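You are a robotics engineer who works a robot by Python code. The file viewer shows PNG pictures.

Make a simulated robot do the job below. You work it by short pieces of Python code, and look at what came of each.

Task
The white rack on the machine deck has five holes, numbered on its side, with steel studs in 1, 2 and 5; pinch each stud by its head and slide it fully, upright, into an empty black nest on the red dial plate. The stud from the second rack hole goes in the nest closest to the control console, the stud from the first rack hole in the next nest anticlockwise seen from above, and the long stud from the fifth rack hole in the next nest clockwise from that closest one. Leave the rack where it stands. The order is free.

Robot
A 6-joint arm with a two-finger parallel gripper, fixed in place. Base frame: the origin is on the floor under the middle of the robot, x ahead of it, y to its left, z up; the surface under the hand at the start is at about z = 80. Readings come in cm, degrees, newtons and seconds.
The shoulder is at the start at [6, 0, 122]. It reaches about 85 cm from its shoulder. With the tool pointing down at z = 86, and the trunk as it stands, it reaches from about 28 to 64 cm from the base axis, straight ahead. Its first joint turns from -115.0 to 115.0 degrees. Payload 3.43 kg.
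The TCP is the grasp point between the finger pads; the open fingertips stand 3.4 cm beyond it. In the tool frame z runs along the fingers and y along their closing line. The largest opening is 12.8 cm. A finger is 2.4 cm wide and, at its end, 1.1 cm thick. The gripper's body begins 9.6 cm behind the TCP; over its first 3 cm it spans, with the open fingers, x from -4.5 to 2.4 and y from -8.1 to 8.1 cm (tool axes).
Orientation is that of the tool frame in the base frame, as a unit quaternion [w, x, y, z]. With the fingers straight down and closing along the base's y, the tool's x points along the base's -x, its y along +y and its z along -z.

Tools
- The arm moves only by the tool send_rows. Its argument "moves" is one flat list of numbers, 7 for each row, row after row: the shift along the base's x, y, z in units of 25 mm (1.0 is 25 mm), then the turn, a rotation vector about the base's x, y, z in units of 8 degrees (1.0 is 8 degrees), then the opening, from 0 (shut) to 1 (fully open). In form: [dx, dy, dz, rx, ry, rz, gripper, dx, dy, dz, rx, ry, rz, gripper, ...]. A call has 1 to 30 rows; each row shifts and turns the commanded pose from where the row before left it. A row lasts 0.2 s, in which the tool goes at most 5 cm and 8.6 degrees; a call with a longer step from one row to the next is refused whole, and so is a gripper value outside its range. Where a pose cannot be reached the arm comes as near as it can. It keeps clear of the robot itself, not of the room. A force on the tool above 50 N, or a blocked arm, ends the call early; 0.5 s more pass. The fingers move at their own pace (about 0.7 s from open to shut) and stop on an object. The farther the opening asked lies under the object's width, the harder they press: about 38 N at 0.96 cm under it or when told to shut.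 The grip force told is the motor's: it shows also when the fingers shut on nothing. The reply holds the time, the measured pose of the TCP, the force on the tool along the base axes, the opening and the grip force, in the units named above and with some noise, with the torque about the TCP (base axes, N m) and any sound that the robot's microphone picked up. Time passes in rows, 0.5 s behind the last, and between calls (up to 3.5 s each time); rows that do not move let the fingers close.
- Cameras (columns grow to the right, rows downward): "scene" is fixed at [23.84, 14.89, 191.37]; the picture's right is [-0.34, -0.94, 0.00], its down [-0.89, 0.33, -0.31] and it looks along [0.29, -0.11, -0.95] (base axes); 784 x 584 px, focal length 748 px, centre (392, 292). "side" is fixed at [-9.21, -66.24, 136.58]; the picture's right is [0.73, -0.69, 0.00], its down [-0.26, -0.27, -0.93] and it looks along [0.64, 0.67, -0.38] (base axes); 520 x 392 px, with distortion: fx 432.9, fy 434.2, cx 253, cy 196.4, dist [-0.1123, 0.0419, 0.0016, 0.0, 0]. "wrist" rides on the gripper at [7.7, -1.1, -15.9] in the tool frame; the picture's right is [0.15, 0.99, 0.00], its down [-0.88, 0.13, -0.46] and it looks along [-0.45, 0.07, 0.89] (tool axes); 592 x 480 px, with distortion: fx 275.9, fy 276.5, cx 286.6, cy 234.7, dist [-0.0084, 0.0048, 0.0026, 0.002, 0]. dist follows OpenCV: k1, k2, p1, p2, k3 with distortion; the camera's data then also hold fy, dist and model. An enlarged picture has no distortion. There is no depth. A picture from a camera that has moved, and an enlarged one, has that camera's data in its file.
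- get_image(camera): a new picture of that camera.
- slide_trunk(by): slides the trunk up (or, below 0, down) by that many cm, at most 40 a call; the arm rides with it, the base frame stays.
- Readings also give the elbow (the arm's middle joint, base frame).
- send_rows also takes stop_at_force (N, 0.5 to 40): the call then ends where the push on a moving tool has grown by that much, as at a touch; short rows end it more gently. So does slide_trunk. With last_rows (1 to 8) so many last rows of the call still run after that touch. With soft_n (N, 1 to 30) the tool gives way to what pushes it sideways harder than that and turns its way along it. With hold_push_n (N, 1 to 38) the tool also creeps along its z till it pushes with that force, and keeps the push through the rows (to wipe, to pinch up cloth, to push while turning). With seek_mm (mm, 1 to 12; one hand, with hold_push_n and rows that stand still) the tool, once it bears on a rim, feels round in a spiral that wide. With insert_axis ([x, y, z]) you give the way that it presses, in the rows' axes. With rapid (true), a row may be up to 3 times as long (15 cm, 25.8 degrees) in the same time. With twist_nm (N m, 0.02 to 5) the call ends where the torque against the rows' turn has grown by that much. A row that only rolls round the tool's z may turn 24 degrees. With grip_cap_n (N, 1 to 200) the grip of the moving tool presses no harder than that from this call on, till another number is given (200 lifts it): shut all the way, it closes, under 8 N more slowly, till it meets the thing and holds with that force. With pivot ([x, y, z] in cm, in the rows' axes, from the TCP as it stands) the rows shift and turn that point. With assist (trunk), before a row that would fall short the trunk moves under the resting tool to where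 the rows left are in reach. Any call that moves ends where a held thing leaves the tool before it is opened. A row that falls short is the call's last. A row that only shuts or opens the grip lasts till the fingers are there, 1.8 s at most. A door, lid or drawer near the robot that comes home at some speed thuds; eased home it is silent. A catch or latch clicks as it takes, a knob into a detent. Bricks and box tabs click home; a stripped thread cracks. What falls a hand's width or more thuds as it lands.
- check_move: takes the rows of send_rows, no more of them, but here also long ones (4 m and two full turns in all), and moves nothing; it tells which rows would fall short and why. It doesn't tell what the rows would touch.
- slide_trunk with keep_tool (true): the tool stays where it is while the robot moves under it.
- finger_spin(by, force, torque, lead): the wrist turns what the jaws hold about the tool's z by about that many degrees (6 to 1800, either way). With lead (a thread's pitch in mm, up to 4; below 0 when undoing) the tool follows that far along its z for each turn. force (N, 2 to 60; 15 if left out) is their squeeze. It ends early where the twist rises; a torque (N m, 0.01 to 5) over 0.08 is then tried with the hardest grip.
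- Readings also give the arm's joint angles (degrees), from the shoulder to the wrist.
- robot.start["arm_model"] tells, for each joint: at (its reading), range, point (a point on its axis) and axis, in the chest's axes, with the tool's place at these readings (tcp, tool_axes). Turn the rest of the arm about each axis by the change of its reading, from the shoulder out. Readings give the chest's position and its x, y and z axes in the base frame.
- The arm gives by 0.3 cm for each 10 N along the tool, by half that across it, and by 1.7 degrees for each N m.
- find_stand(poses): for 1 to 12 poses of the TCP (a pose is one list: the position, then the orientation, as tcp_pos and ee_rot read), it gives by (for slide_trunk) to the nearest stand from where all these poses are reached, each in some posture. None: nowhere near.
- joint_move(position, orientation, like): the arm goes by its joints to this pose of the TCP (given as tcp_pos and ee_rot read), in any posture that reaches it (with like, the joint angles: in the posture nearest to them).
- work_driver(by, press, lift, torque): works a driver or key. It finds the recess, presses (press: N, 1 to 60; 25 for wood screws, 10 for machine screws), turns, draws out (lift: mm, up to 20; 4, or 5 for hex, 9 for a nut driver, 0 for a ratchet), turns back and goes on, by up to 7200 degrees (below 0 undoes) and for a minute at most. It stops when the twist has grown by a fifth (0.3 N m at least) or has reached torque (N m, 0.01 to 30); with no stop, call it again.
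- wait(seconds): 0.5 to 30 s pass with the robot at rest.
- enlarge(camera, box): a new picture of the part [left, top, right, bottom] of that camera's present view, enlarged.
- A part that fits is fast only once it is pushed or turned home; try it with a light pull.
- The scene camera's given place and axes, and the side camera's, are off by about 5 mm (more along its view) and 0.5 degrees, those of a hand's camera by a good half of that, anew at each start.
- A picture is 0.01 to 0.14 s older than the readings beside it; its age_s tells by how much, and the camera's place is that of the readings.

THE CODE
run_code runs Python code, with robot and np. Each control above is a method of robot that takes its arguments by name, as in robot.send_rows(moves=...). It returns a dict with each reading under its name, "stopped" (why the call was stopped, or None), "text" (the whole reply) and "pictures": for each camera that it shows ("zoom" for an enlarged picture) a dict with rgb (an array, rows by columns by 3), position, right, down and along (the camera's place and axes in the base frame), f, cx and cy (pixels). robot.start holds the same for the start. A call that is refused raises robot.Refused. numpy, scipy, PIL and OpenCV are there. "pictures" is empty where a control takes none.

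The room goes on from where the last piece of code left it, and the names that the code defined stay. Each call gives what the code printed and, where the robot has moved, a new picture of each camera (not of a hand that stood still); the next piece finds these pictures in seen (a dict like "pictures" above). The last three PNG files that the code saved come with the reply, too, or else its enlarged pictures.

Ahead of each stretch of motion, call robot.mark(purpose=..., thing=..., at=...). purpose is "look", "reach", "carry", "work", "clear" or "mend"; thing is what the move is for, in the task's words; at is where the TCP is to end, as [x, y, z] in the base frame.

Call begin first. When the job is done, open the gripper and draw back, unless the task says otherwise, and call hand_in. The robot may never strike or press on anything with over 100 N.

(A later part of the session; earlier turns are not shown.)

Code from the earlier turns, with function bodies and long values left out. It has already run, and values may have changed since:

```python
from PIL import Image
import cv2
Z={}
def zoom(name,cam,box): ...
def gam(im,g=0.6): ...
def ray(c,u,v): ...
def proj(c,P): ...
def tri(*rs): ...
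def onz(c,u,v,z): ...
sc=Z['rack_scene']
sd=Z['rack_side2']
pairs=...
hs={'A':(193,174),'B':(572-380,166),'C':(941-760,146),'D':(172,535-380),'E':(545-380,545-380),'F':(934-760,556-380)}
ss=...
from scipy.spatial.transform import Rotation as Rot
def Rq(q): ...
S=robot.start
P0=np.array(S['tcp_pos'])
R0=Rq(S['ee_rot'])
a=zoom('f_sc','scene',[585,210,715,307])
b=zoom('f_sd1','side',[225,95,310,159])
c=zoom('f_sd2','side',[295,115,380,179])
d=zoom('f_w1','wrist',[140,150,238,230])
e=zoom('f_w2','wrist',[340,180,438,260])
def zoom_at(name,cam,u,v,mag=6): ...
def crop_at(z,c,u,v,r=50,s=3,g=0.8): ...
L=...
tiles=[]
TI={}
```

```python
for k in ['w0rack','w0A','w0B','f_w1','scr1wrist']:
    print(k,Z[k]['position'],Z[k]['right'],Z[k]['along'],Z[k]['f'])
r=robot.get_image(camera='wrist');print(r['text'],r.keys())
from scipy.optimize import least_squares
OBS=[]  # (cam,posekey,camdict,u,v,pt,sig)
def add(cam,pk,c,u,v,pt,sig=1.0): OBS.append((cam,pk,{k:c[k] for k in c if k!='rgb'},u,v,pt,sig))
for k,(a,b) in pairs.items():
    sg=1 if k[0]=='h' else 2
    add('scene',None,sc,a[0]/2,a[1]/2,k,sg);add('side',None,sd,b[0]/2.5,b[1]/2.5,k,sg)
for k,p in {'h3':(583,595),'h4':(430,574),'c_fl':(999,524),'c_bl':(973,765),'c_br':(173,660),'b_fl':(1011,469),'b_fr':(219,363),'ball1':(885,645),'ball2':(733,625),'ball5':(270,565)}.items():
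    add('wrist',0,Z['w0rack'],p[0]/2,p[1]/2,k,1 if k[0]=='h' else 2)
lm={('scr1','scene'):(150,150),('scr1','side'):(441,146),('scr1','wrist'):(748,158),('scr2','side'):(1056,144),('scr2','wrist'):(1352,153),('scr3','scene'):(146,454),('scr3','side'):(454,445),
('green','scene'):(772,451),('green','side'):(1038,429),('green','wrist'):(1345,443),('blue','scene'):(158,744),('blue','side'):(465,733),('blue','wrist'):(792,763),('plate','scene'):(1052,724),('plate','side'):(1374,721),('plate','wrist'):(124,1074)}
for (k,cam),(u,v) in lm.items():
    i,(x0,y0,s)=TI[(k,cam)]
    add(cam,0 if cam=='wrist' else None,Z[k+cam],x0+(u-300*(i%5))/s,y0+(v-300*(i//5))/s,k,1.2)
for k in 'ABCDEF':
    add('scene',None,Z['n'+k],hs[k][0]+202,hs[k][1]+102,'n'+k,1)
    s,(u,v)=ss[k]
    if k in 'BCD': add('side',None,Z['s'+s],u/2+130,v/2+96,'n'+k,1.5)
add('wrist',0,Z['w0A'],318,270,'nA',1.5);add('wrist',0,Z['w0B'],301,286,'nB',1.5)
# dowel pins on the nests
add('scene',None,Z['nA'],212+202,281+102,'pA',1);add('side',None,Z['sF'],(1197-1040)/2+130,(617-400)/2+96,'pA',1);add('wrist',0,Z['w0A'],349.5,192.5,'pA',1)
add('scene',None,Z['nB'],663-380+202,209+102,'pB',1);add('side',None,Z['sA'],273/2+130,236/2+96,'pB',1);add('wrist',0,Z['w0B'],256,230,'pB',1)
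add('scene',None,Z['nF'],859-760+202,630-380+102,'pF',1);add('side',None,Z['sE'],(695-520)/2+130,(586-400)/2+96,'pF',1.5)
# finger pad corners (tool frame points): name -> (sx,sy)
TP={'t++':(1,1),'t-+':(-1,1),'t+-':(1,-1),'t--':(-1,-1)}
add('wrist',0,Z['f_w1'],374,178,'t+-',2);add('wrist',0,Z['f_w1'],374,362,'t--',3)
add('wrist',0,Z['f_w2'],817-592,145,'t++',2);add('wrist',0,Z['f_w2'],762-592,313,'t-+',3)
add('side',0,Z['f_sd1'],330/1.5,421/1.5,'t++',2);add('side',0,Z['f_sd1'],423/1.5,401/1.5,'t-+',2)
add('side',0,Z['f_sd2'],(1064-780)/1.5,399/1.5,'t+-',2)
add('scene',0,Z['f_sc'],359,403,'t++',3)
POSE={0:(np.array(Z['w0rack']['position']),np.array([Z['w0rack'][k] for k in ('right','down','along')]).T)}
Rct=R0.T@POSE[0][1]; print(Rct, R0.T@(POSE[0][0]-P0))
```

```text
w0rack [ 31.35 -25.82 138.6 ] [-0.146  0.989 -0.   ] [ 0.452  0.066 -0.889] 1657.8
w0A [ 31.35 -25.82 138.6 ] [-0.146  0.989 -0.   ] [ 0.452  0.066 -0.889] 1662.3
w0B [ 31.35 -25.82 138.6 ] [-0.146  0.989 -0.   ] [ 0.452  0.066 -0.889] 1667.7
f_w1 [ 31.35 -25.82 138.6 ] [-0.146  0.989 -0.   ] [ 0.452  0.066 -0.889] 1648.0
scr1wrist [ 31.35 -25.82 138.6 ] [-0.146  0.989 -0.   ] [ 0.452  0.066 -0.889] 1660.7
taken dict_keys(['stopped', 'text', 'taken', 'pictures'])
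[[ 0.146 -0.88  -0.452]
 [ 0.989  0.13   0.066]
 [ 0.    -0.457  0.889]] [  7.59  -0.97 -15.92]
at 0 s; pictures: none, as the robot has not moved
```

```python
tct=np.array([7.68,-1.06,-15.91])
def axes(c):
    M=np.array([c['right'],c['down'],c['along']],float).T
    U,_,Vt=np.linalg.svd(M);return U@Vt
Rct=R0.T@axes(Z['w0rack'])
def toolpose(c):
    R=axes(c)@Rct.T; return np.array(c['position'])-R@tct,R
TOOL={0:toolpose(Z['w0rack'])}
CAL={'scene':np.zeros(6),'side':np.zeros(6),'wrist':np.zeros(6)}
PD={}
def corr(cam,c,cal=None,pd=None):
    d=(cal or CAL)[cam];A=axes(c);c2=dict(c)
    pos=np.array(c['position'])+A@d[:3];A2=A@Rot.from_rotvec(np.radians(d[3:])).as_matrix()
    c2.update(position=pos,right=A2[:,0],down=A2[:,1],along=A2[:,2]);return c2
PTS={};TPT={'t++':[1.15,6.41,3.4],'t-+':[-1.15,6.41,3.4],'t+-':[1.15,-6.41,3.4],'t--':[-1.15,-6.41,3.4]}
EXTRA=[]
def BA(verbose=True,sp=0.03,sr=0.05):
    names=sorted({o[5] for o in OBS if o[5][0]!='t'}); tn=sorted({o[5] for o in OBS if o[5][0]=='t'})
    pks=sorted({o[1] for o in OBS if o[1] is not None},key=str)
    for n in names:
        if n not in PTS:
            rs=[ray(corr(o[0],o[2]),o[3],o[4]) for o in OBS if o[5]==n]
            PTS[n]=tri(*rs)[0] if len(rs)>1 else rs[0][0]+rs[0][1]*100
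    x0=np.concatenate([CAL['scene'],CAL['side'],CAL['wrist']]+[PTS[n] for n in names]+[np.array(TPT[n],float) for n in tn]+[PD.get(k,np.zeros(6)) for k in pks])
    AX=[axes(o[2]) for o in OBS]
    def un(x):
        cal={'scene':x[:6],'side':x[6:12],'wrist':x[12:18]};i=18
        p={n:x[i+3*j:i+3*j+3] for j,n in enumerate(names+tn)};i+=3*len(names+tn)
        pd={k:x[i+6*j:i+6*j+6] for j,k in enumerate(pks)}
        return cal,p,pd
    def res(x,det=False):
        cal,p,pd=un(x);r=[]
        RC={k:Rot.from_rotvec(np.radians(v[3:])).as_matrix() for k,v in cal.items()}
        RP={k:Rot.from_rotvec(np.radians(v[3:])).as_matrix() for k,v in pd.items()}
        for o,A in zip(OBS,AX):
            cam,pk,c,u,v,n,sg=o
            pos=c['position']+A@cal[cam][:3];A2=A@RC[cam];P=p[n]
            if pk is not None:
                T,R=TOOL[pk]
                if n[0]=='t': P=T+pd[pk][:3]+RP[pk]@R@P
                if cam=='wrist': pos=T+pd[pk][:3]+RP[pk]@(pos-T);A2=RP[pk]@A2
            q=A2.T@(P-pos)
            r+=[(c['cx']+c['f']*q[0]/q[2]-u)/sg,(c['cy']+c['f']*q[1]/q[2]-v)/sg]
        if det: return np.array(r).reshape(-1,2)
        r+=list(cal['scene']/[.4,.4,.7,.4,.4,.4])+list(cal['side']/[.4,.4,.7,.4,.4,.4])+list(cal['wrist']/[.25,.25,.35,.25,.25,.25])
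        for k in pks: r+=list(pd[k]/[sp,sp,sp,sr,sr,sr])
        r+=prior(p)
        return np.array(r)
    s=least_squares(res,x0,loss='soft_l1',f_scale=2)
    cal,p,pd=un(s.x);CAL.update(cal);PD.update(pd)
    for n in names:PTS[n]=p[n]
    for n in tn:TPT[n]=p[n]
    C=np.linalg.inv(s.jac.T@s.jac);sd_=un(np.sqrt(np.diag(C)))
    if verbose:
        print('cost',s.cost,len(OBS))
        for k in cal:print(k,cal[k],sd_[0][k])
        for n in names+tn:print(n,p[n],sd_[1][n])
        for k in pks:print('pose',k,pd[k])
        for o,e in zip(OBS,res(s.x,True)):
            if np.abs(e).max()>2:print('  res',o[0],o[1],o[5],e)
def prior(p):
    r=[]
    for grp in (['h3','h4','c_fl','c_bl','c_br','c_fr'],['nA','nB','nE','nF'],['nC','nD'],['scr1','scr2','scr3'],['pA','pB','pF'],['ball1','ball2','ball5']):
        m=np.mean([p[n][2] for n in grp]); r+=[(p[n][2]-m)/(0.05 if n[0]=='c' else 0.02) for n in grp]
    for n,(sx,sy) in TP.items():
        r+=[(p[n][0]-sx*1.13)/0.08,(p[n][1]-sy*6.43)/0.06,(p[n][2]-3.4)/0.04]
    r+=[(p['t++'][0]+p['t-+'][0])/.03,(p['t+-'][0]+p['t--'][0])/.03,(p['t++'][1]+p['t+-'][1])/.02,(p['t++'][0]-p['t+-'][0])/.02,(p['t++'][2]-p['t+-'][2])/.02]
    return r
BA()
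```

```text
cost 11.59502395680201 75
scene [ 0.299 -0.097 -0.133 -0.421  0.21   0.168] [0.201 0.177 0.351 0.121 0.123 0.119]
side [-0.017 -0.207  0.436  0.151  0.103 -0.187] [0.153 0.135 0.287 0.105 0.122 0.098]
wrist [-0.308  0.128  0.15  -0.068  0.214  0.098] [0.046 0.055 0.086 0.139 0.106 0.102]
b_fl [ 55.349 -26.55   80.191] [0.15  0.089 0.233]
b_fr [ 55.366 -41.285  80.157] [0.157 0.111 0.238]
ball1 [ 57.777 -28.348  83.462] [0.151 0.087 0.209]
ball2 [ 57.776 -31.135  83.462] [0.152 0.089 0.209]
ball5 [ 57.765 -39.5    83.465] [0.154 0.105 0.209]
blue [31.071 11.826 77.861] [0.131 0.193 0.222]
c_bl [ 60.205 -26.539  82.937] [0.162 0.091 0.212]
c_br [ 60.182 -41.338  82.92 ] [0.165 0.112 0.214]
c_fl [ 55.332 -26.556  82.917] [0.143 0.085 0.211]
c_fr [ 55.343 -41.333  82.908] [0.151 0.11  0.213]
green [ 31.047 -14.502  77.872] [0.111 0.095 0.221]
h3 [ 57.787 -33.938  82.928] [0.148 0.088 0.209]
h4 [ 57.786 -36.724  82.929] [0.149 0.093 0.209]
nA [51.042 12.696 97.056] [0.122 0.185 0.145]
nB [64.664 -3.214 97.053] [0.158 0.13  0.146]
nC [85.179  0.645 97.587] [0.261 0.167 0.191]
nD [92.162 20.36  97.588] [0.316 0.252 0.193]
nE [78.61  36.303 97.054] [0.265 0.313 0.147]
nF [57.998 32.44  97.054] [0.173 0.28  0.147]
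pA [48.822 13.073 96.305] [0.118 0.186 0.142]
pB [63.236 -4.931 96.313] [0.152 0.122 0.144]
pF [57.213 34.553 96.31 ] [0.175 0.29  0.145]
plate [ 74.357 -13.348  81.245] [0.22  0.124 0.234]
scr1 [ 45.952 -15.02   80.129] [0.118 0.092 0.214]
scr2 [ 45.95  -34.904  80.129] [0.12  0.083 0.215]
scr3 [46.015 49.638 80.126] [0.194 0.377 0.215]
t++ [1.169 6.452 3.399] [0.022 0.029 0.028]
t+- [ 1.171 -6.452  3.4  ] [0.022 0.029 0.028]
t-+ [-1.165  6.438  3.41 ] [0.026 0.04  0.035]
t-- [-1.173 -6.43   3.393] [0.027 0.039 0.039]
pose 0 [-0.001  0.001 -0.001  0.011  0.001  0.003]
at 0 s; pictures: none, as the robot has not moved
```

```python
RD=np.diag([-1.,1,-1])
def Rtool(yaw,tilt): return Rot.from_euler('z',yaw,degrees=True).as_matrix()@Rot.from_euler('y',-tilt,degrees=True).as_matrix()@RD
def quat(R):
    q=Rot.from_matrix(R).as_quat();return [q[3],q[0],q[1],q[2]]
def tcp_for(E,R,xs,ys=0,zs=3.4): return np.array(E,float)-R@np.array([xs,ys,zs])
CMD={'p':TOOL[0][0].copy(),'R':R0.copy(),'g':1.0}
def mkrows(ps,Rs,gs):
    rows=[];p,R=CMD['p'],CMD['R']
    for p2,R2,g in zip(ps,Rs,gs):
        rows+=list((p2-p)/2.5)+list(np.degrees(Rot.from_matrix(R2@R.T).as_rotvec())/8)+[float(g)];p,R=p2,R2
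    return [float(x) for x in rows]
def bez(ctrl,s):
    c=[np.array(x,float) for x in ctrl]
    while len(c)>1: c=[a*(1-s)+b*s for a,b in zip(c[:-1],c[1:])]
    return c[0]
def path(p1,R1,g1,n,via=(),rs=(0,1),gs=(0,.7)):
    ctrl=[CMD['p']]+list(via)+[p1]
    ss_=np.linspace(0,1,400);pts=np.array([bez(ctrl,s) for s in ss_]);Ls=np.r_[0,np.cumsum(np.linalg.norm(np.diff(pts,axis=0),axis=1))]
    rv=Rot.from_matrix(R1@CMD['R'].T).as_rotvec();ps=[];Rs=[];G=[]
    sm=lambda x:(lambda y:y*y*(3-2*y))(min(max(x,0),1))
    for i in range(1,n+1):
        e=sm(i/n);ps.append(bez(ctrl,np.interp(e*Ls[-1],Ls,ss_)) if Ls[-1]>1e-9 else np.array(p1))
        Rs.append(Rot.from_rotvec(rv*sm((i/n-rs[0])/(rs[1]-rs[0]))).as_matrix()@CMD['R'])
        G.append(CMD['g']+(g1-CMD['g'])*min(max((i/n-gs[0])/(gs[1]-gs[0]),0),1))
    return ps,Rs,G
LOG=[]
def go(ps,Rs,G,**kw):
    r=robot.send_rows(moves=mkrows(ps,Rs,G),**kw);LOG.append(r)
    CMD.update(p=np.array(ps[-1]),R=Rs[-1],g=G[-1]);print(r['text']);print('cmd',CMD['p'],'stopped',r['stopped']);return r
def wristd(p,R): return np.linalg.norm(p-R[:,2]*25.1-np.array([6,0,122.05]))
for nm,E,yaw,t,xs in [('s2',[57.78,-31.14,83.1],-40,7,.4),('s1',[57.78,-28.35,83.1],-30,5,.4),('s5',[57.78,-39.5,83.15],-37,16,.65),('A',[51.04,12.7,97.7],15,7,.4),('B',[64.66,-3.2,102],-3,5,.4),('F',[58,32.44,103],32,16,.65)]:
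    R=Rtool(yaw,t);p=tcp_for(E,R,xs)
    print(nm,p,round(wristd(p,R),2),robot.check_move(moves=mkrows([p],[R],[.2]))['text'])
w=corr('wrist',S['pictures']['wrist']);s_=corr('scene',S['pictures']['scene'])
print([onz(w,u,v,80.1) for u,v in [(83,105),(97,205),(100,240)]],[onz(s_,u,v,80.1) for u,v in [(680,0),(722,80)]])
```

```text
s2 [ 57.767 -31.129  86.523] 58.36 every row is in reach
s1 [ 57.868 -28.401  86.522] 57.91 every row is in reach
s5 [ 57.531 -39.312  86.597] 58.99 every row is in reach
A [ 51.023  12.696 101.123] 43.9 every row is in reach
B [ 64.762  -3.205 105.422] 57.28 every row is in reach
F [ 57.735  32.274 106.447] 54.73 every row is in reach
[array([ 39.123, -64.495,  80.1  ]), array([ 59.964, -65.139,  80.1  ]), array([ 69.148, -65.888,  80.1  ])] [array([ 90.461, -65.293,  80.1  ]), array([ 73.158, -64.547,  80.1  ])]
at 0 s; pictures: scene, wrist, side
```

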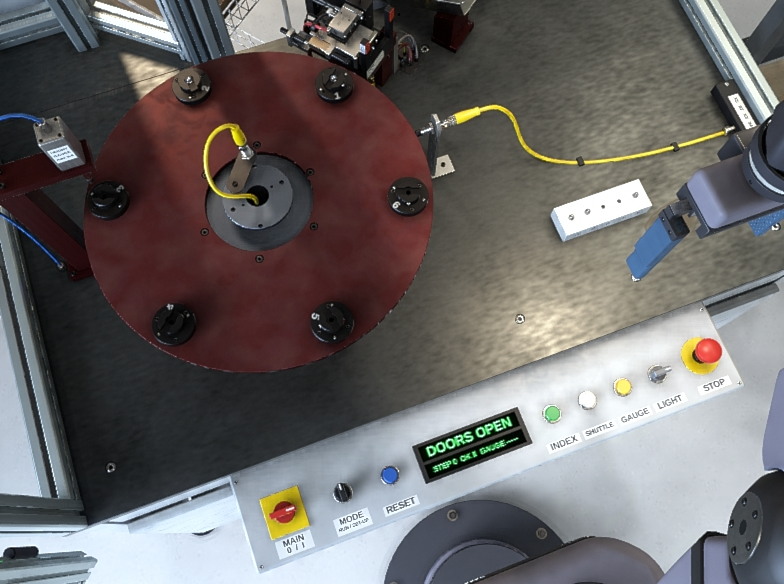

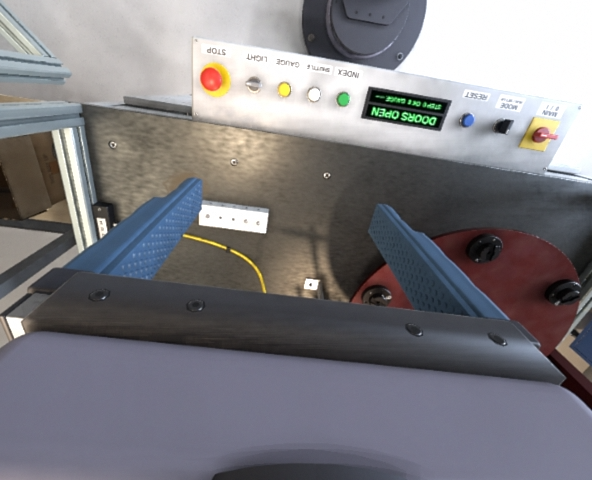

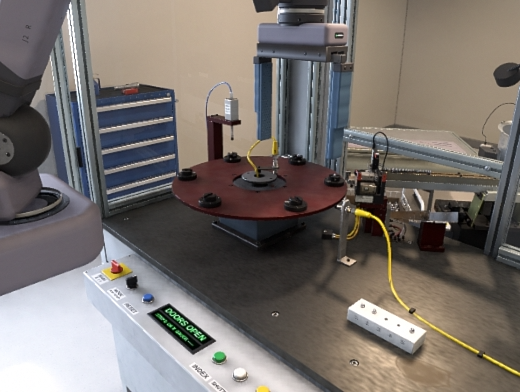

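```python
R=Rtool(-40,7);XS=0.4
pg=tcp_for([57.78,-31.14,83.08],R,XS)
robot.mark(purpose='reach',thing='stud in the second rack hole',at=[float(x) for x in pg])
p1=pg+[0,0,2.5]
r=go(*path(p1,R,1.8/12.83,16,via=[p1+[0,0,14]],rs=(0,.8),gs=(0,.6)))
def state(r,key):
    c=robot.get_image(camera='wrist')['pictures']['wrist'];TOOL[key]=toolpose(c);T,Rr=TOOL[key]
    print('cam-tcp',T,'read',np.array(r['tcp_pos']),'cmd',CMD['p'],'rot err',np.degrees(Rot.from_matrix(Rr@CMD['R'].T).as_rotvec()))
    return c
def zoomP(name,cam,P,c=None,mag=6):
    c=c or (S['pictures'][cam] if cam!='wrist' else robot.get_image(camera='wrist')['pictures']['wrist'])
    u,v=proj(corr(cam,c),P);return zoom_at(name,cam,u,v,mag)
def up(z,s=2,g=1): return gam(cv2.resize(z['rgb'],None,fx=s,fy=s,interpolation=cv2.INTER_CUBIC),g)
c=state(r,1)
a=zoomP('w1a','wrist',[57.78,-31.14,84.3],c);b=zoomP('s1a','side',[57.78,-32.5,84.3]);d=zoomP('c1a','scene',[57.78,-32.5,84.3])
Image.fromarray(up(a)).save('a.png');Image.fromarray(up(b)).save('b.png');Image.fromarray(up(d,1.5)).save('c.png')
```

```text
clock: 3.5
tcp_pos: [57.72, -31.29, 89.0]
ee_rot: [0.057, 0.342, 0.938, -0.021]
contact_force: [-0.3, 0.3, 0.6]
ft_torque: [0.01, -0.04, 0.0]
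width: 1.82
grip_force: 0.0
joint angles: [30.6, 75.2, 0.0, 45.2, -1.4, 52.7, 10.3]
elbow: [31.54, -14.99, 126.2]
joints allow a turn about the tool's z of: [160.0, -180.0]
trunk travel left (down, up): [-90.0, 9.0]
chest position: [-0.01, -0.01, 122.05]
chest axes: [[1.0, 0.0, 0.0], [0.0, 1.0, 0.0], [0.0, 0.0, 1.0]]
cmd [ 57.767 -31.129  89.003] stopped None
cam-tcp [ 57.81  -31.166  88.899] read [ 57.72 -31.29  89.  ] cmd [ 57.767 -31.129  89.003] rot err [ 0.203  0.051 -0.03 ]
at 4 s; pictures: scene, wrist, side, a.png, b.png, c.png
```

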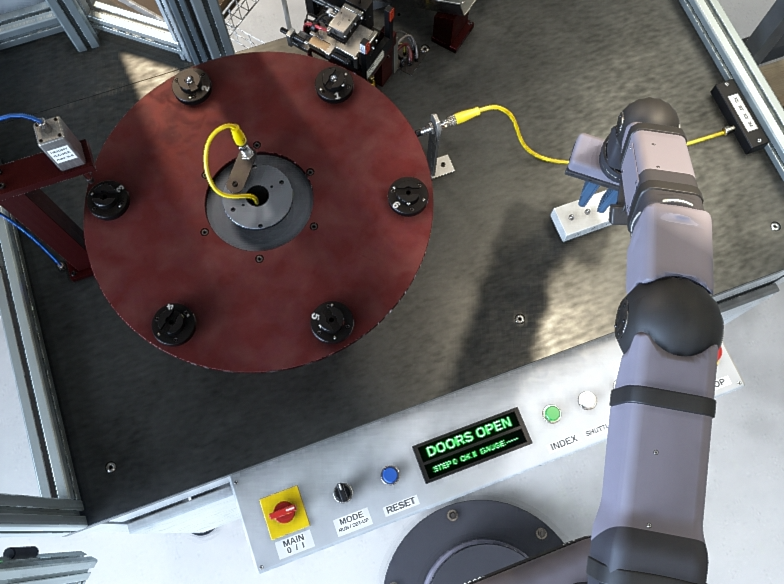

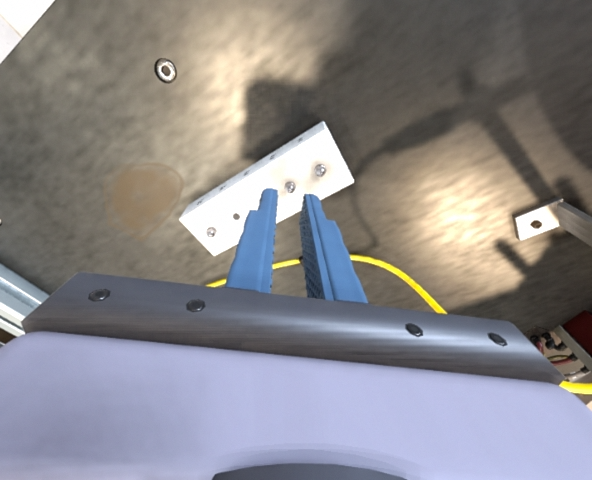

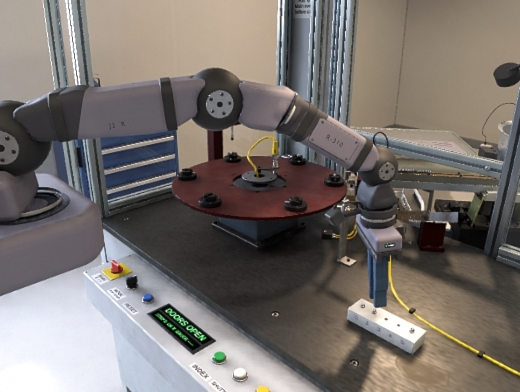

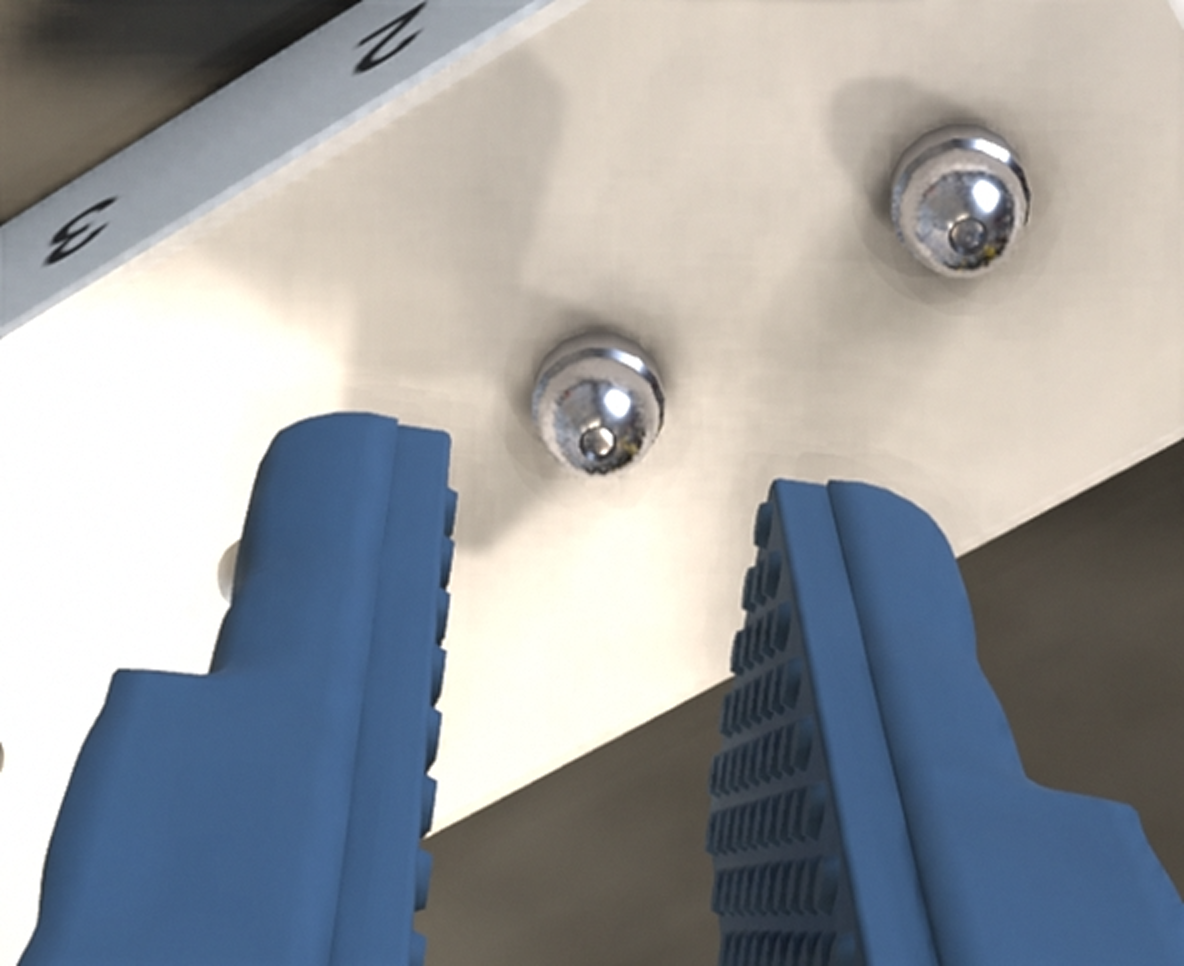

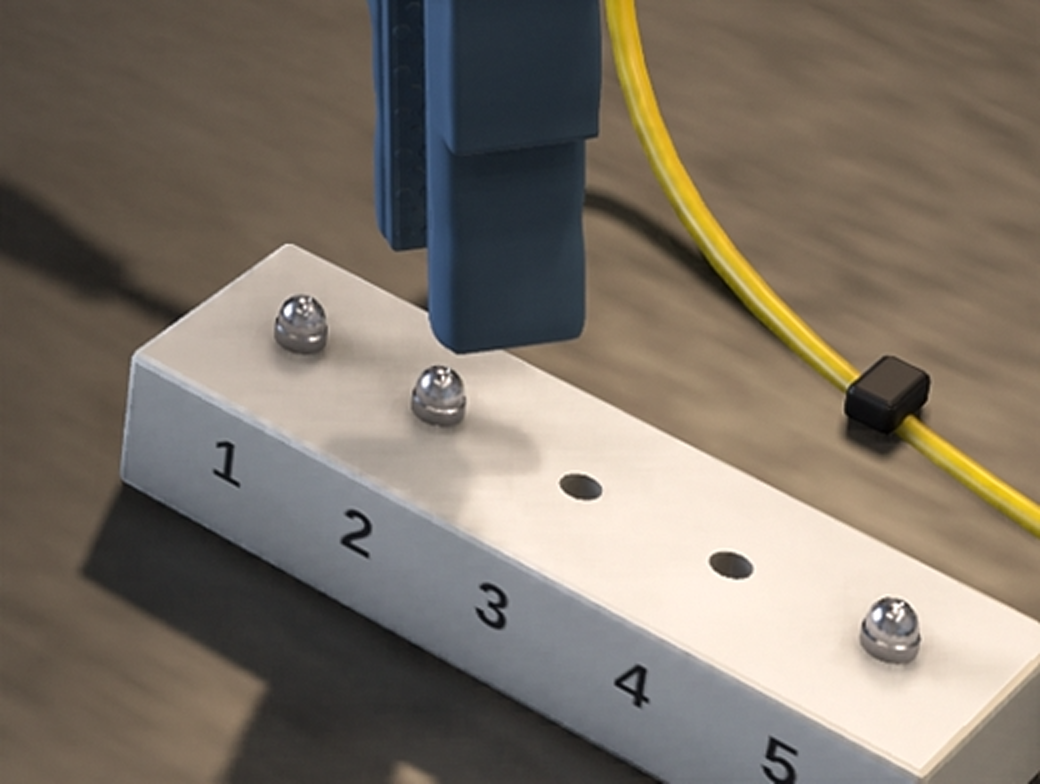

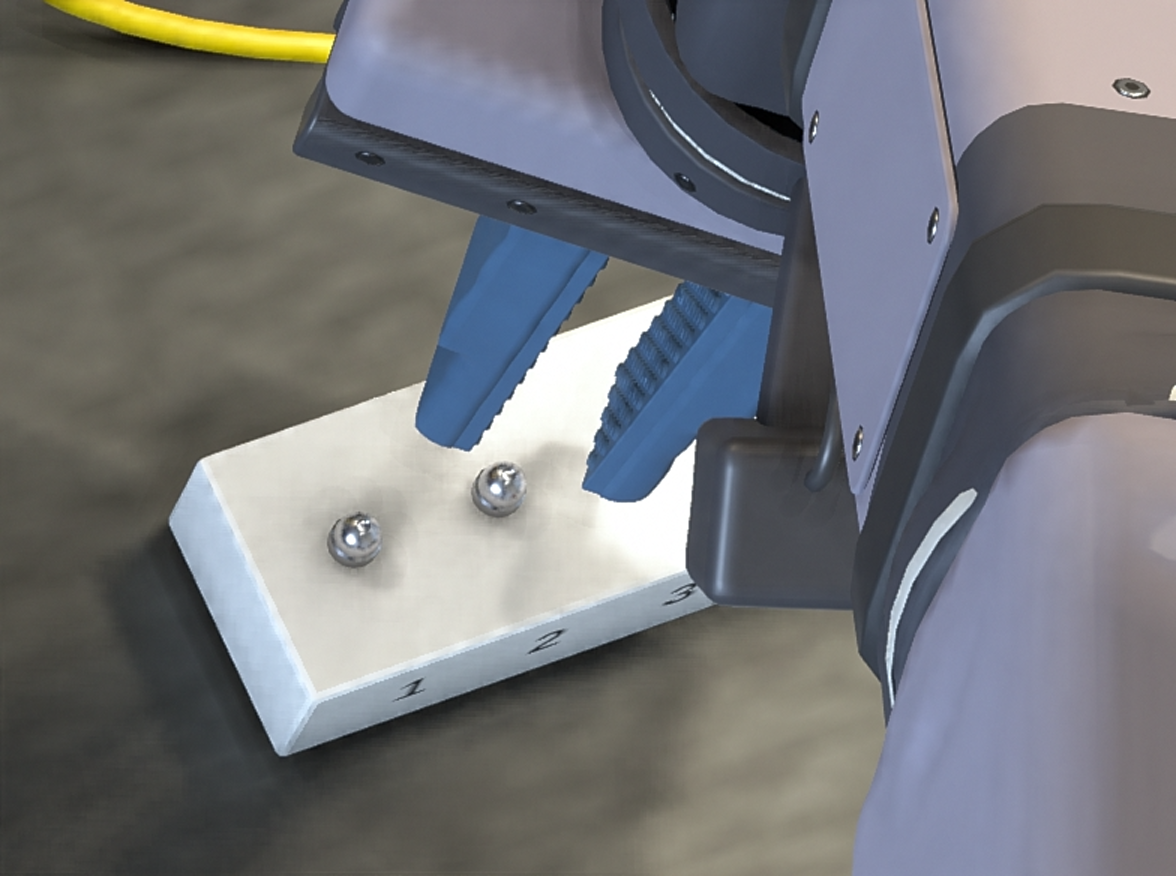

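```python
def tile(z,cam,P,label,r=50,s=3,g=0.9):
    p=proj(corr(cam,z),P);x0,y0=int(round(p[0]))-r,int(round(p[1]))-r
    im=cv2.copyMakeBorder(z['rgb'],400,400,400,400,cv2.BORDER_CONSTANT)[y0+400:y0+400+2*r,x0+400:x0+400+2*r]
    im=gam(cv2.resize(im,None,fx=s,fy=s,interpolation=cv2.INTER_CUBIC),g)
    q=((p-[x0,y0])+0.5)*s-0.5
    cv2.drawMarker(im,(int(round(q[0])),int(round(q[1]))),(255,0,0),cv2.MARKER_CROSS,10,1)
    cv2.putText(im,label,(5,18),0,.6,(0,160,255),2);return im,(z,x0,y0,s)
MT={}
def montage(items,fn,nc=4,**kw):
    MT.clear();ts=[]
    for i,(z,cam,P,label) in enumerate(items):
        im,info=tile(z,cam,P,label,**kw);ts.append(im);MT[label]=(info,(i%nc)*im.shape[1],(i//nc)*im.shape[0],cam)
    while len(ts)%nc:ts.append(np.zeros_like(ts[0]))
    Image.fromarray(np.vstack([np.hstack(ts[i:i+nc]) for i in range(0,len(ts),nc)])).save(fn)
def mpx(label,u,v):
    (z,x0,y0,s),ox,oy,cam=MT[label];return z,x0+(u-ox+.5)/s-.5,y0+(v-oy+.5)/s-.5
items=[]
for n in ['scr2','plate','h4','c_fl','c_bl','c_br','c_fr','b_fl','ball1','ball2','ball5']:
    items.append((zoomP('w1'+n,'wrist',PTS[n],c),'wrist',PTS[n],n))
montage(items,'m.png',r=60,s=3)
```

```text
at 4 s; pictures: m.png
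```

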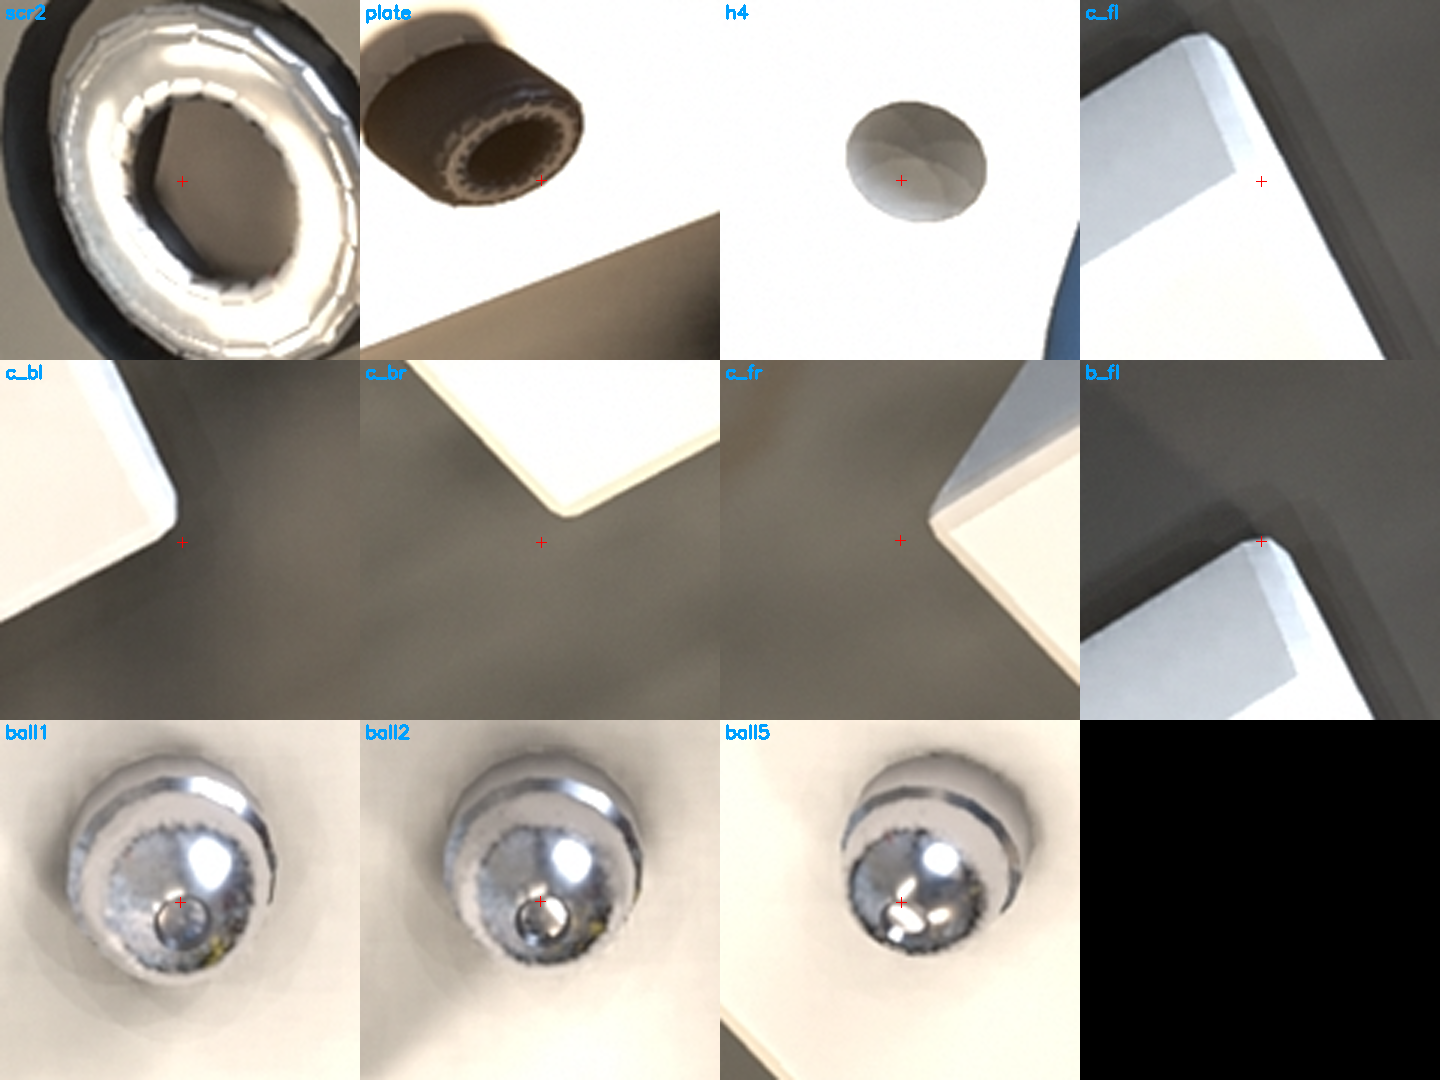

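```python
for n,(u,v,sg) in {'scr2':(212,191,3),'plate':(513,152,2),'h4':(916.5,161.5,1),'c_fl':(1256,168,4),'c_bl':(174,532,4),'c_br':(566,517,4),'c_fr':(932,522,4),'ball1':(175,894,3),'ball2':(543,880,3),'ball5':(921,881,3)}.items():
    z,x,y=mpx(n,u,v);add('wrist',1,z,x,y,n,sg)
TW={}  # extra tool points: name -> (sx,sy,width)
def tp(name,sx,sy,w):
    TW[name]=(sx,sy,w);TPT.setdefault(name,[sx*1.17,sy*(w/2+.04),3.4]);return name
add('wrist',1,Z['w1a'],450/2,433/2,tp('t1+-',1,-1,1.82),2);add('wrist',1,Z['w1a'],774/2,479/2,tp('t1++',1,1,1.82),2)
add('side',1,Z['s1a'],429/2,317/2,'t1+-',2)
add('scene',1,Z['c1a'],470/1.5,451/1.5,'t1++',2);add('scene',1,Z['c1a'],583/1.5,488/1.5,'t1+-',2)
_prior0=prior
def prior(p):
    r=_prior0(p)
    for n,(sx,sy,w) in TW.items():
        r+=[(p[n][0]-sx*p['t++'][0])/.02,(p[n][1]-sy*(p['t++'][1]-6.415+w/2))/.025,(p[n][2]-p['t++'][2])/.02]
    return r
BA(sp=0.06,sr=0.12)
```

```text
cost 14.234461332109369 90
scene [ 0.159 -0.101 -0.537 -0.474  0.186  0.131] [0.174 0.167 0.219 0.091 0.089 0.121]
side [-0.025 -0.193  0.068  0.097  0.06  -0.149] [0.16  0.13  0.166 0.083 0.116 0.079]
wrist [-0.287  0.156  0.067 -0.022  0.169  0.094] [0.045 0.051 0.061 0.129 0.111 0.101]
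b_fl [ 55.405 -26.533  79.887] [0.086 0.068 0.124]
b_fr [ 55.433 -41.353  79.847] [0.089 0.075 0.124]
ball1 [ 57.859 -28.354  83.176] [0.073 0.06  0.096]
ball2 [ 57.84  -31.144  83.176] [0.073 0.061 0.096]
ball5 [ 57.845 -39.559  83.179] [0.075 0.07  0.096]
blue [30.957 12.048 77.579] [0.115 0.115 0.11 ]
c_bl [ 60.301 -26.526  82.645] [0.08  0.064 0.097]
c_br [ 60.283 -41.399  82.622] [0.082 0.074 0.097]
c_fl [ 55.38  -26.536  82.628] [0.072 0.06  0.096]
c_fr [ 55.419 -41.397  82.612] [0.077 0.073 0.096]
green [ 30.95  -14.429  77.588] [0.082 0.077 0.103]
h3 [ 57.865 -33.963  82.635] [0.07 0.06 0.09]
h4 [ 57.865 -36.768  82.637] [0.067 0.061 0.089]
nA [51.062 12.928 96.858] [0.104 0.1   0.086]
nB [64.769 -3.064 96.853] [0.092 0.079 0.085]
nC [85.415  0.83  97.351] [0.138 0.11  0.12 ]
nD [92.43  20.667 97.351] [0.184 0.144 0.121]
nE [78.771 36.693 96.856] [0.186 0.161 0.088]
nF [58.047 32.794 96.856] [0.148 0.143 0.088]
pA [48.828 13.307 96.108] [0.103 0.101 0.078]
pB [63.331 -4.792 96.112] [0.087 0.075 0.078]
pF [57.255 34.919 96.111] [0.152 0.148 0.081]
plate [ 74.512 -13.24   80.933] [0.105 0.082 0.108]
scr1 [ 45.944 -14.942  79.84 ] [0.075 0.065 0.093]
scr2 [ 45.952 -34.94   79.838] [0.068 0.06  0.092]
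scr3 [45.969 50.098 79.836] [0.185 0.193 0.095]
t++ [1.172 6.489 3.401] [0.021 0.018 0.028]
t+- [ 1.173 -6.481  3.403] [0.022 0.021 0.028]
t-+ [-1.168  6.459  3.411] [0.026 0.038 0.035]
t-- [-1.176 -6.446  3.39 ] [0.027 0.037 0.039]
t1++ [1.173 0.994 3.401] [0.025 0.021 0.034]
t1+- [ 1.175 -0.996  3.4  ] [0.024 0.02  0.034]
pose 0 [-0.014  0.005 -0.031  0.062  0.022  0.054]
pose 1 [ 0.013 -0.003  0.022 -0.01   0.001 -0.04 ]
at 4 s; pictures: none, as the robot has not moved
```

```python
def true_tool(k):
    T,R=TOOL[k];d=PD.get(k,np.zeros(6));return T+d[:3],Rot.from_rotvec(np.radians(d[3:])).as_matrix()@R
T,Rr=true_tool(1);E=T+Rr@np.array([XS,0,3.4]);print(E)
ZR=82.635
d=np.array([57.85,-31.15,ZR+0.16])-E;print(d)
p1=CMD['p']+d
robot.mark(purpose='reach',thing='stud in the second rack hole',at=[float(x) for x in p1])
fr=np.array([.15,.33,.51,.68,.81,.9,.96,1.0])
p0=CMD['p'].copy()
ps=[p0+d*np.array([min(1,2*f),min(1,2*f),f]) for f in fr]
r=go(ps,[CMD['R']]*len(ps),[CMD['g']]*len(ps),stop_at_force=3)
c=state(r,2)
a=zoomP('w2a','wrist',[57.85,-31.15,83],c);b=zoomP('s2a','side',[57.78,-32.5,84.3]);d_=zoomP('c2a','scene',[57.78,-32.5,84.3])
Image.fromarray(up(a)).save('a.png');Image.fromarray(up(b)).save('b.png');Image.fromarray(up(d_,1.5)).save('c.png')
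```

```text
[ 57.834 -31.169  85.497]
[ 0.016  0.019 -2.702]
clock: 5.3
tcp_pos: [57.88, -31.0, 86.39]
ee_rot: [0.057, 0.342, 0.938, -0.021]
contact_force: [-0.1, 1.2, 0.4]
ft_torque: [0.0, -0.02, 0.0]
width: 1.82
grip_force: 0.1
joint angles: [30.5, 79.2, 0.0, 42.5, -1.4, 51.5, 10.4]
elbow: [31.94, -15.08, 123.81]
joints allow a turn about the tool's z of: [160.0, -180.0]
trunk travel left (down, up): [-90.0, 9.0]
chest position: [-0.03, -0.0, 122.05]
chest axes: [[1.0, 0.0, 0.0002], [0.0, 1.0, -0.0001], [-0.0002, 0.0001, 1.0]]
cmd [ 57.783 -31.11   86.301] stopped None
cam-tcp [ 57.735 -31.177  86.445] read [ 57.88 -31.    86.39] cmd [ 57.783 -31.11   86.301] rot err [ 0.077  0.088 -0.088]
at 5 s; pictures: scene, wrist, side, a.png, b.png, c.png
```

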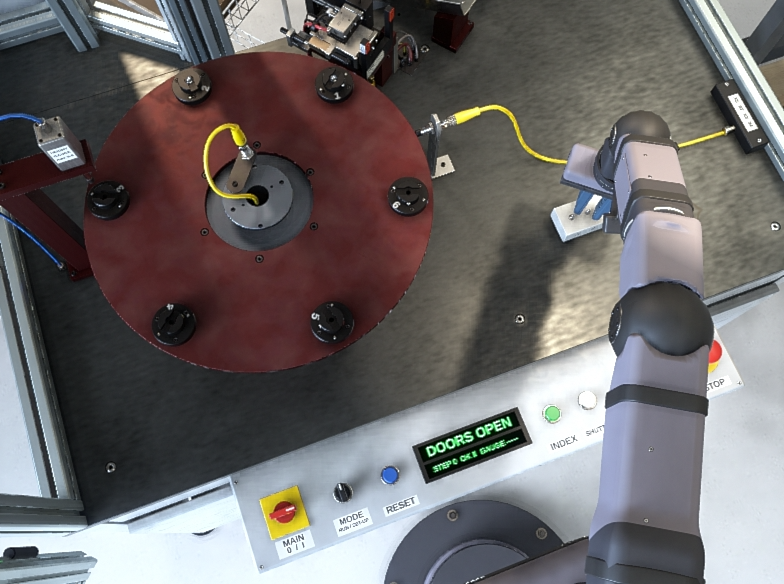

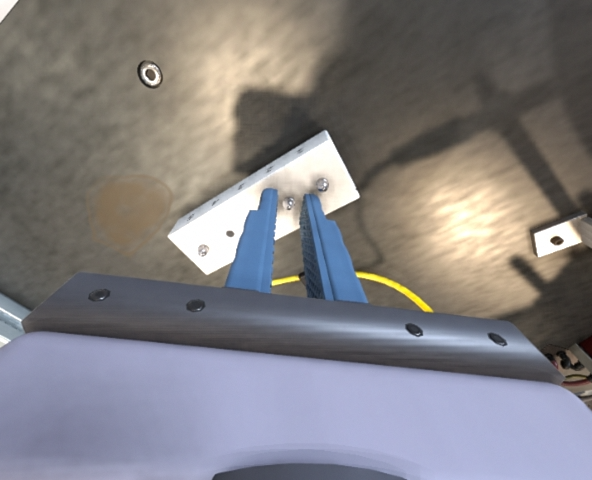

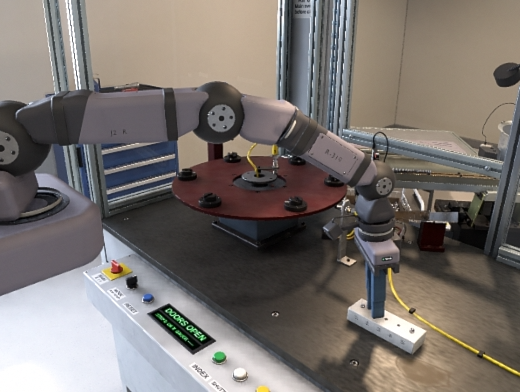

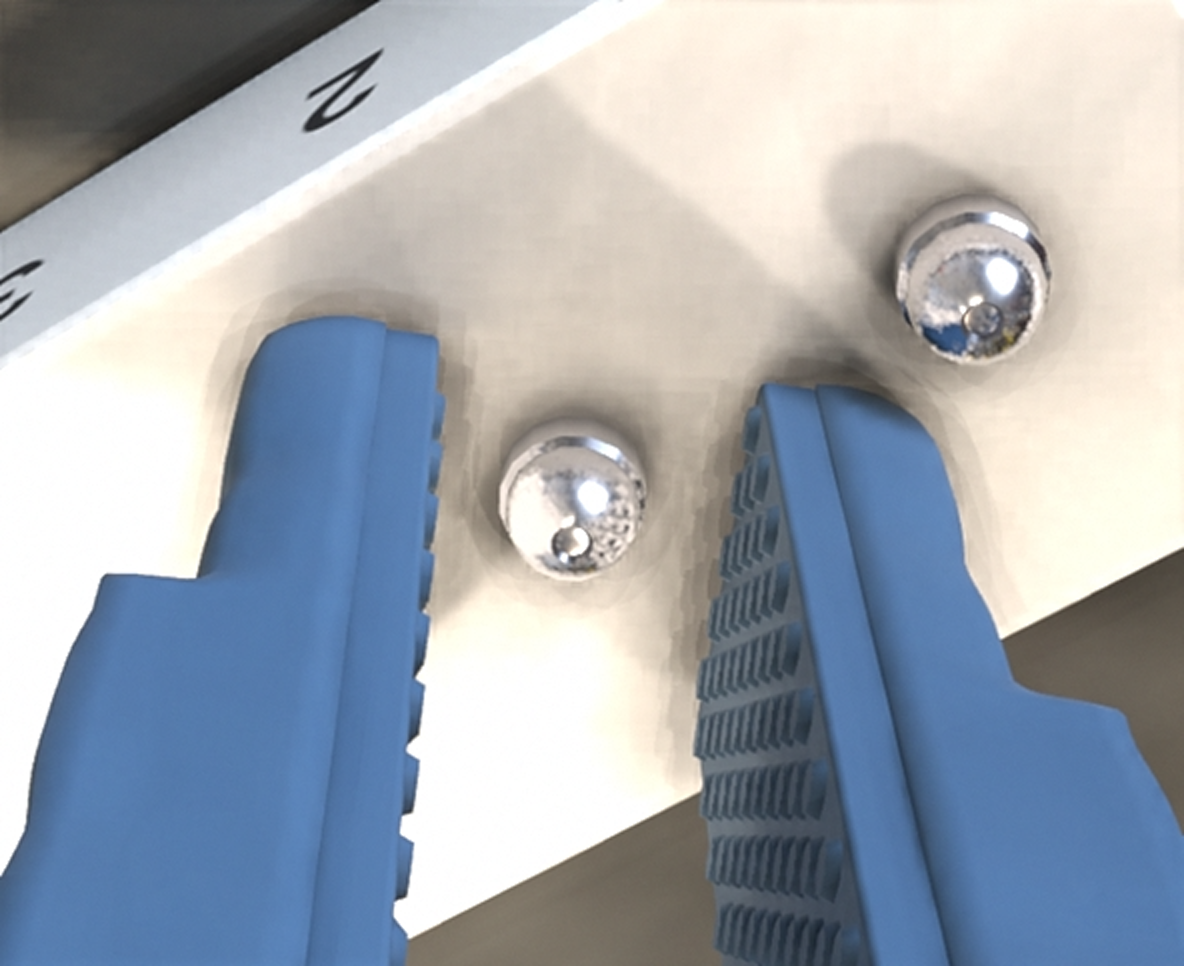

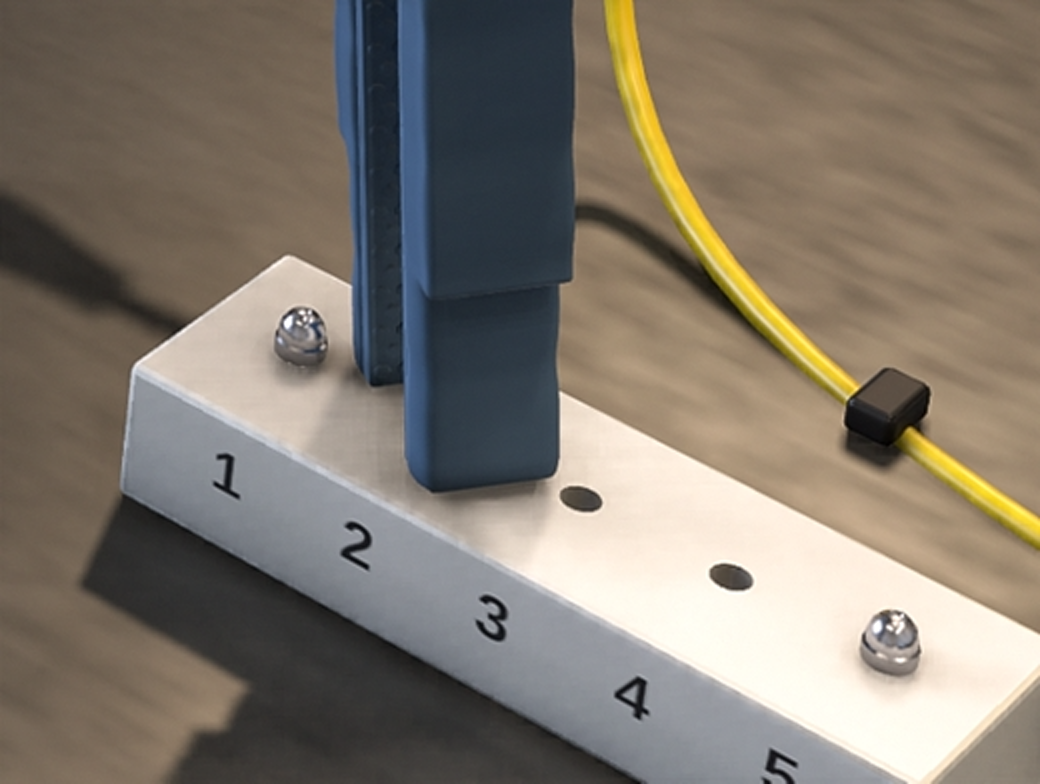

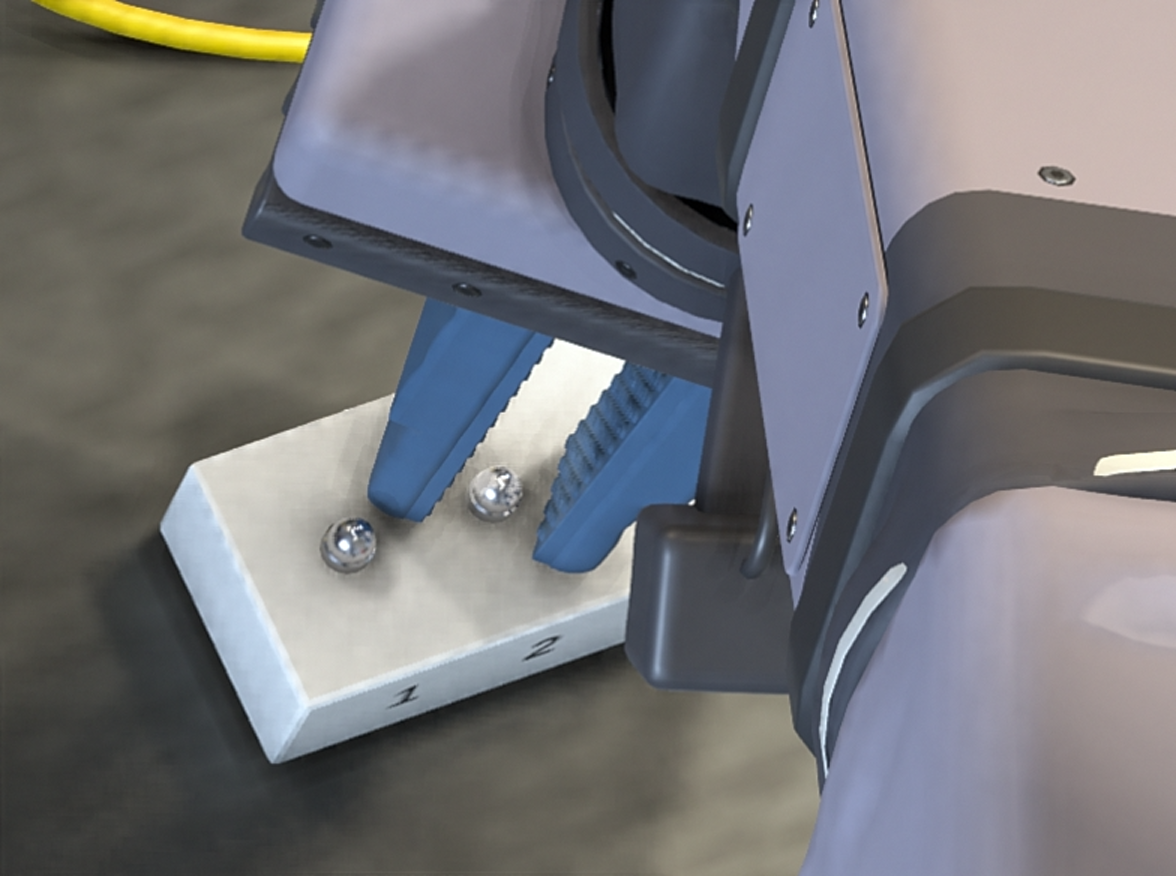

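```python
AM=S['arm_model']
def FK(r):
    q=np.array(r['joint angles']);R=np.array(AM['tool_axes']).T.copy();p=np.array(AM['tcp'])
    for i in range(6,-1,-1):
        a=np.array(AM['axis'][i]);
        if np.linalg.norm(a)<.5: continue
        Q=Rot.from_rotvec(a/np.linalg.norm(a)*np.radians(q[i]-AM['at'][i])).as_matrix();o=np.array(AM['point'][i])
        p=o+Q@(p-o);R=Q@R
    C=np.array(r['chest axes']).T
    return np.array(r['chest position'])+C@p,C@R
for r_ in LOG: print(FK(r_)[0],r_['tcp_pos'])
items=[]
for n in ['scr2','plate','h4','c_fl','c_bl','c_br','c_fr','ball1','ball2','ball5']:
    items.append((zoomP('w2'+n,'wrist',PTS[n],c),'wrist',PTS[n],n))
T,Rr=TOOL[2]
items+=[(Z['s2a'],'side',T+Rr@TPT['t1+-'],'s+-'),(Z['s1a'],'side',true_tool(1)[0]+true_tool(1)[1]@TPT['t1+-'],'s1+-')]
montage(items,'m.png',r=60,s=3)
```

```text
[ 57.84  -31.238  89.018] [57.72, -31.29, 89.0]
[ 57.792 -31.079  86.322] [57.88, -31.0, 86.39]
at 5 s; pictures: m.png
```

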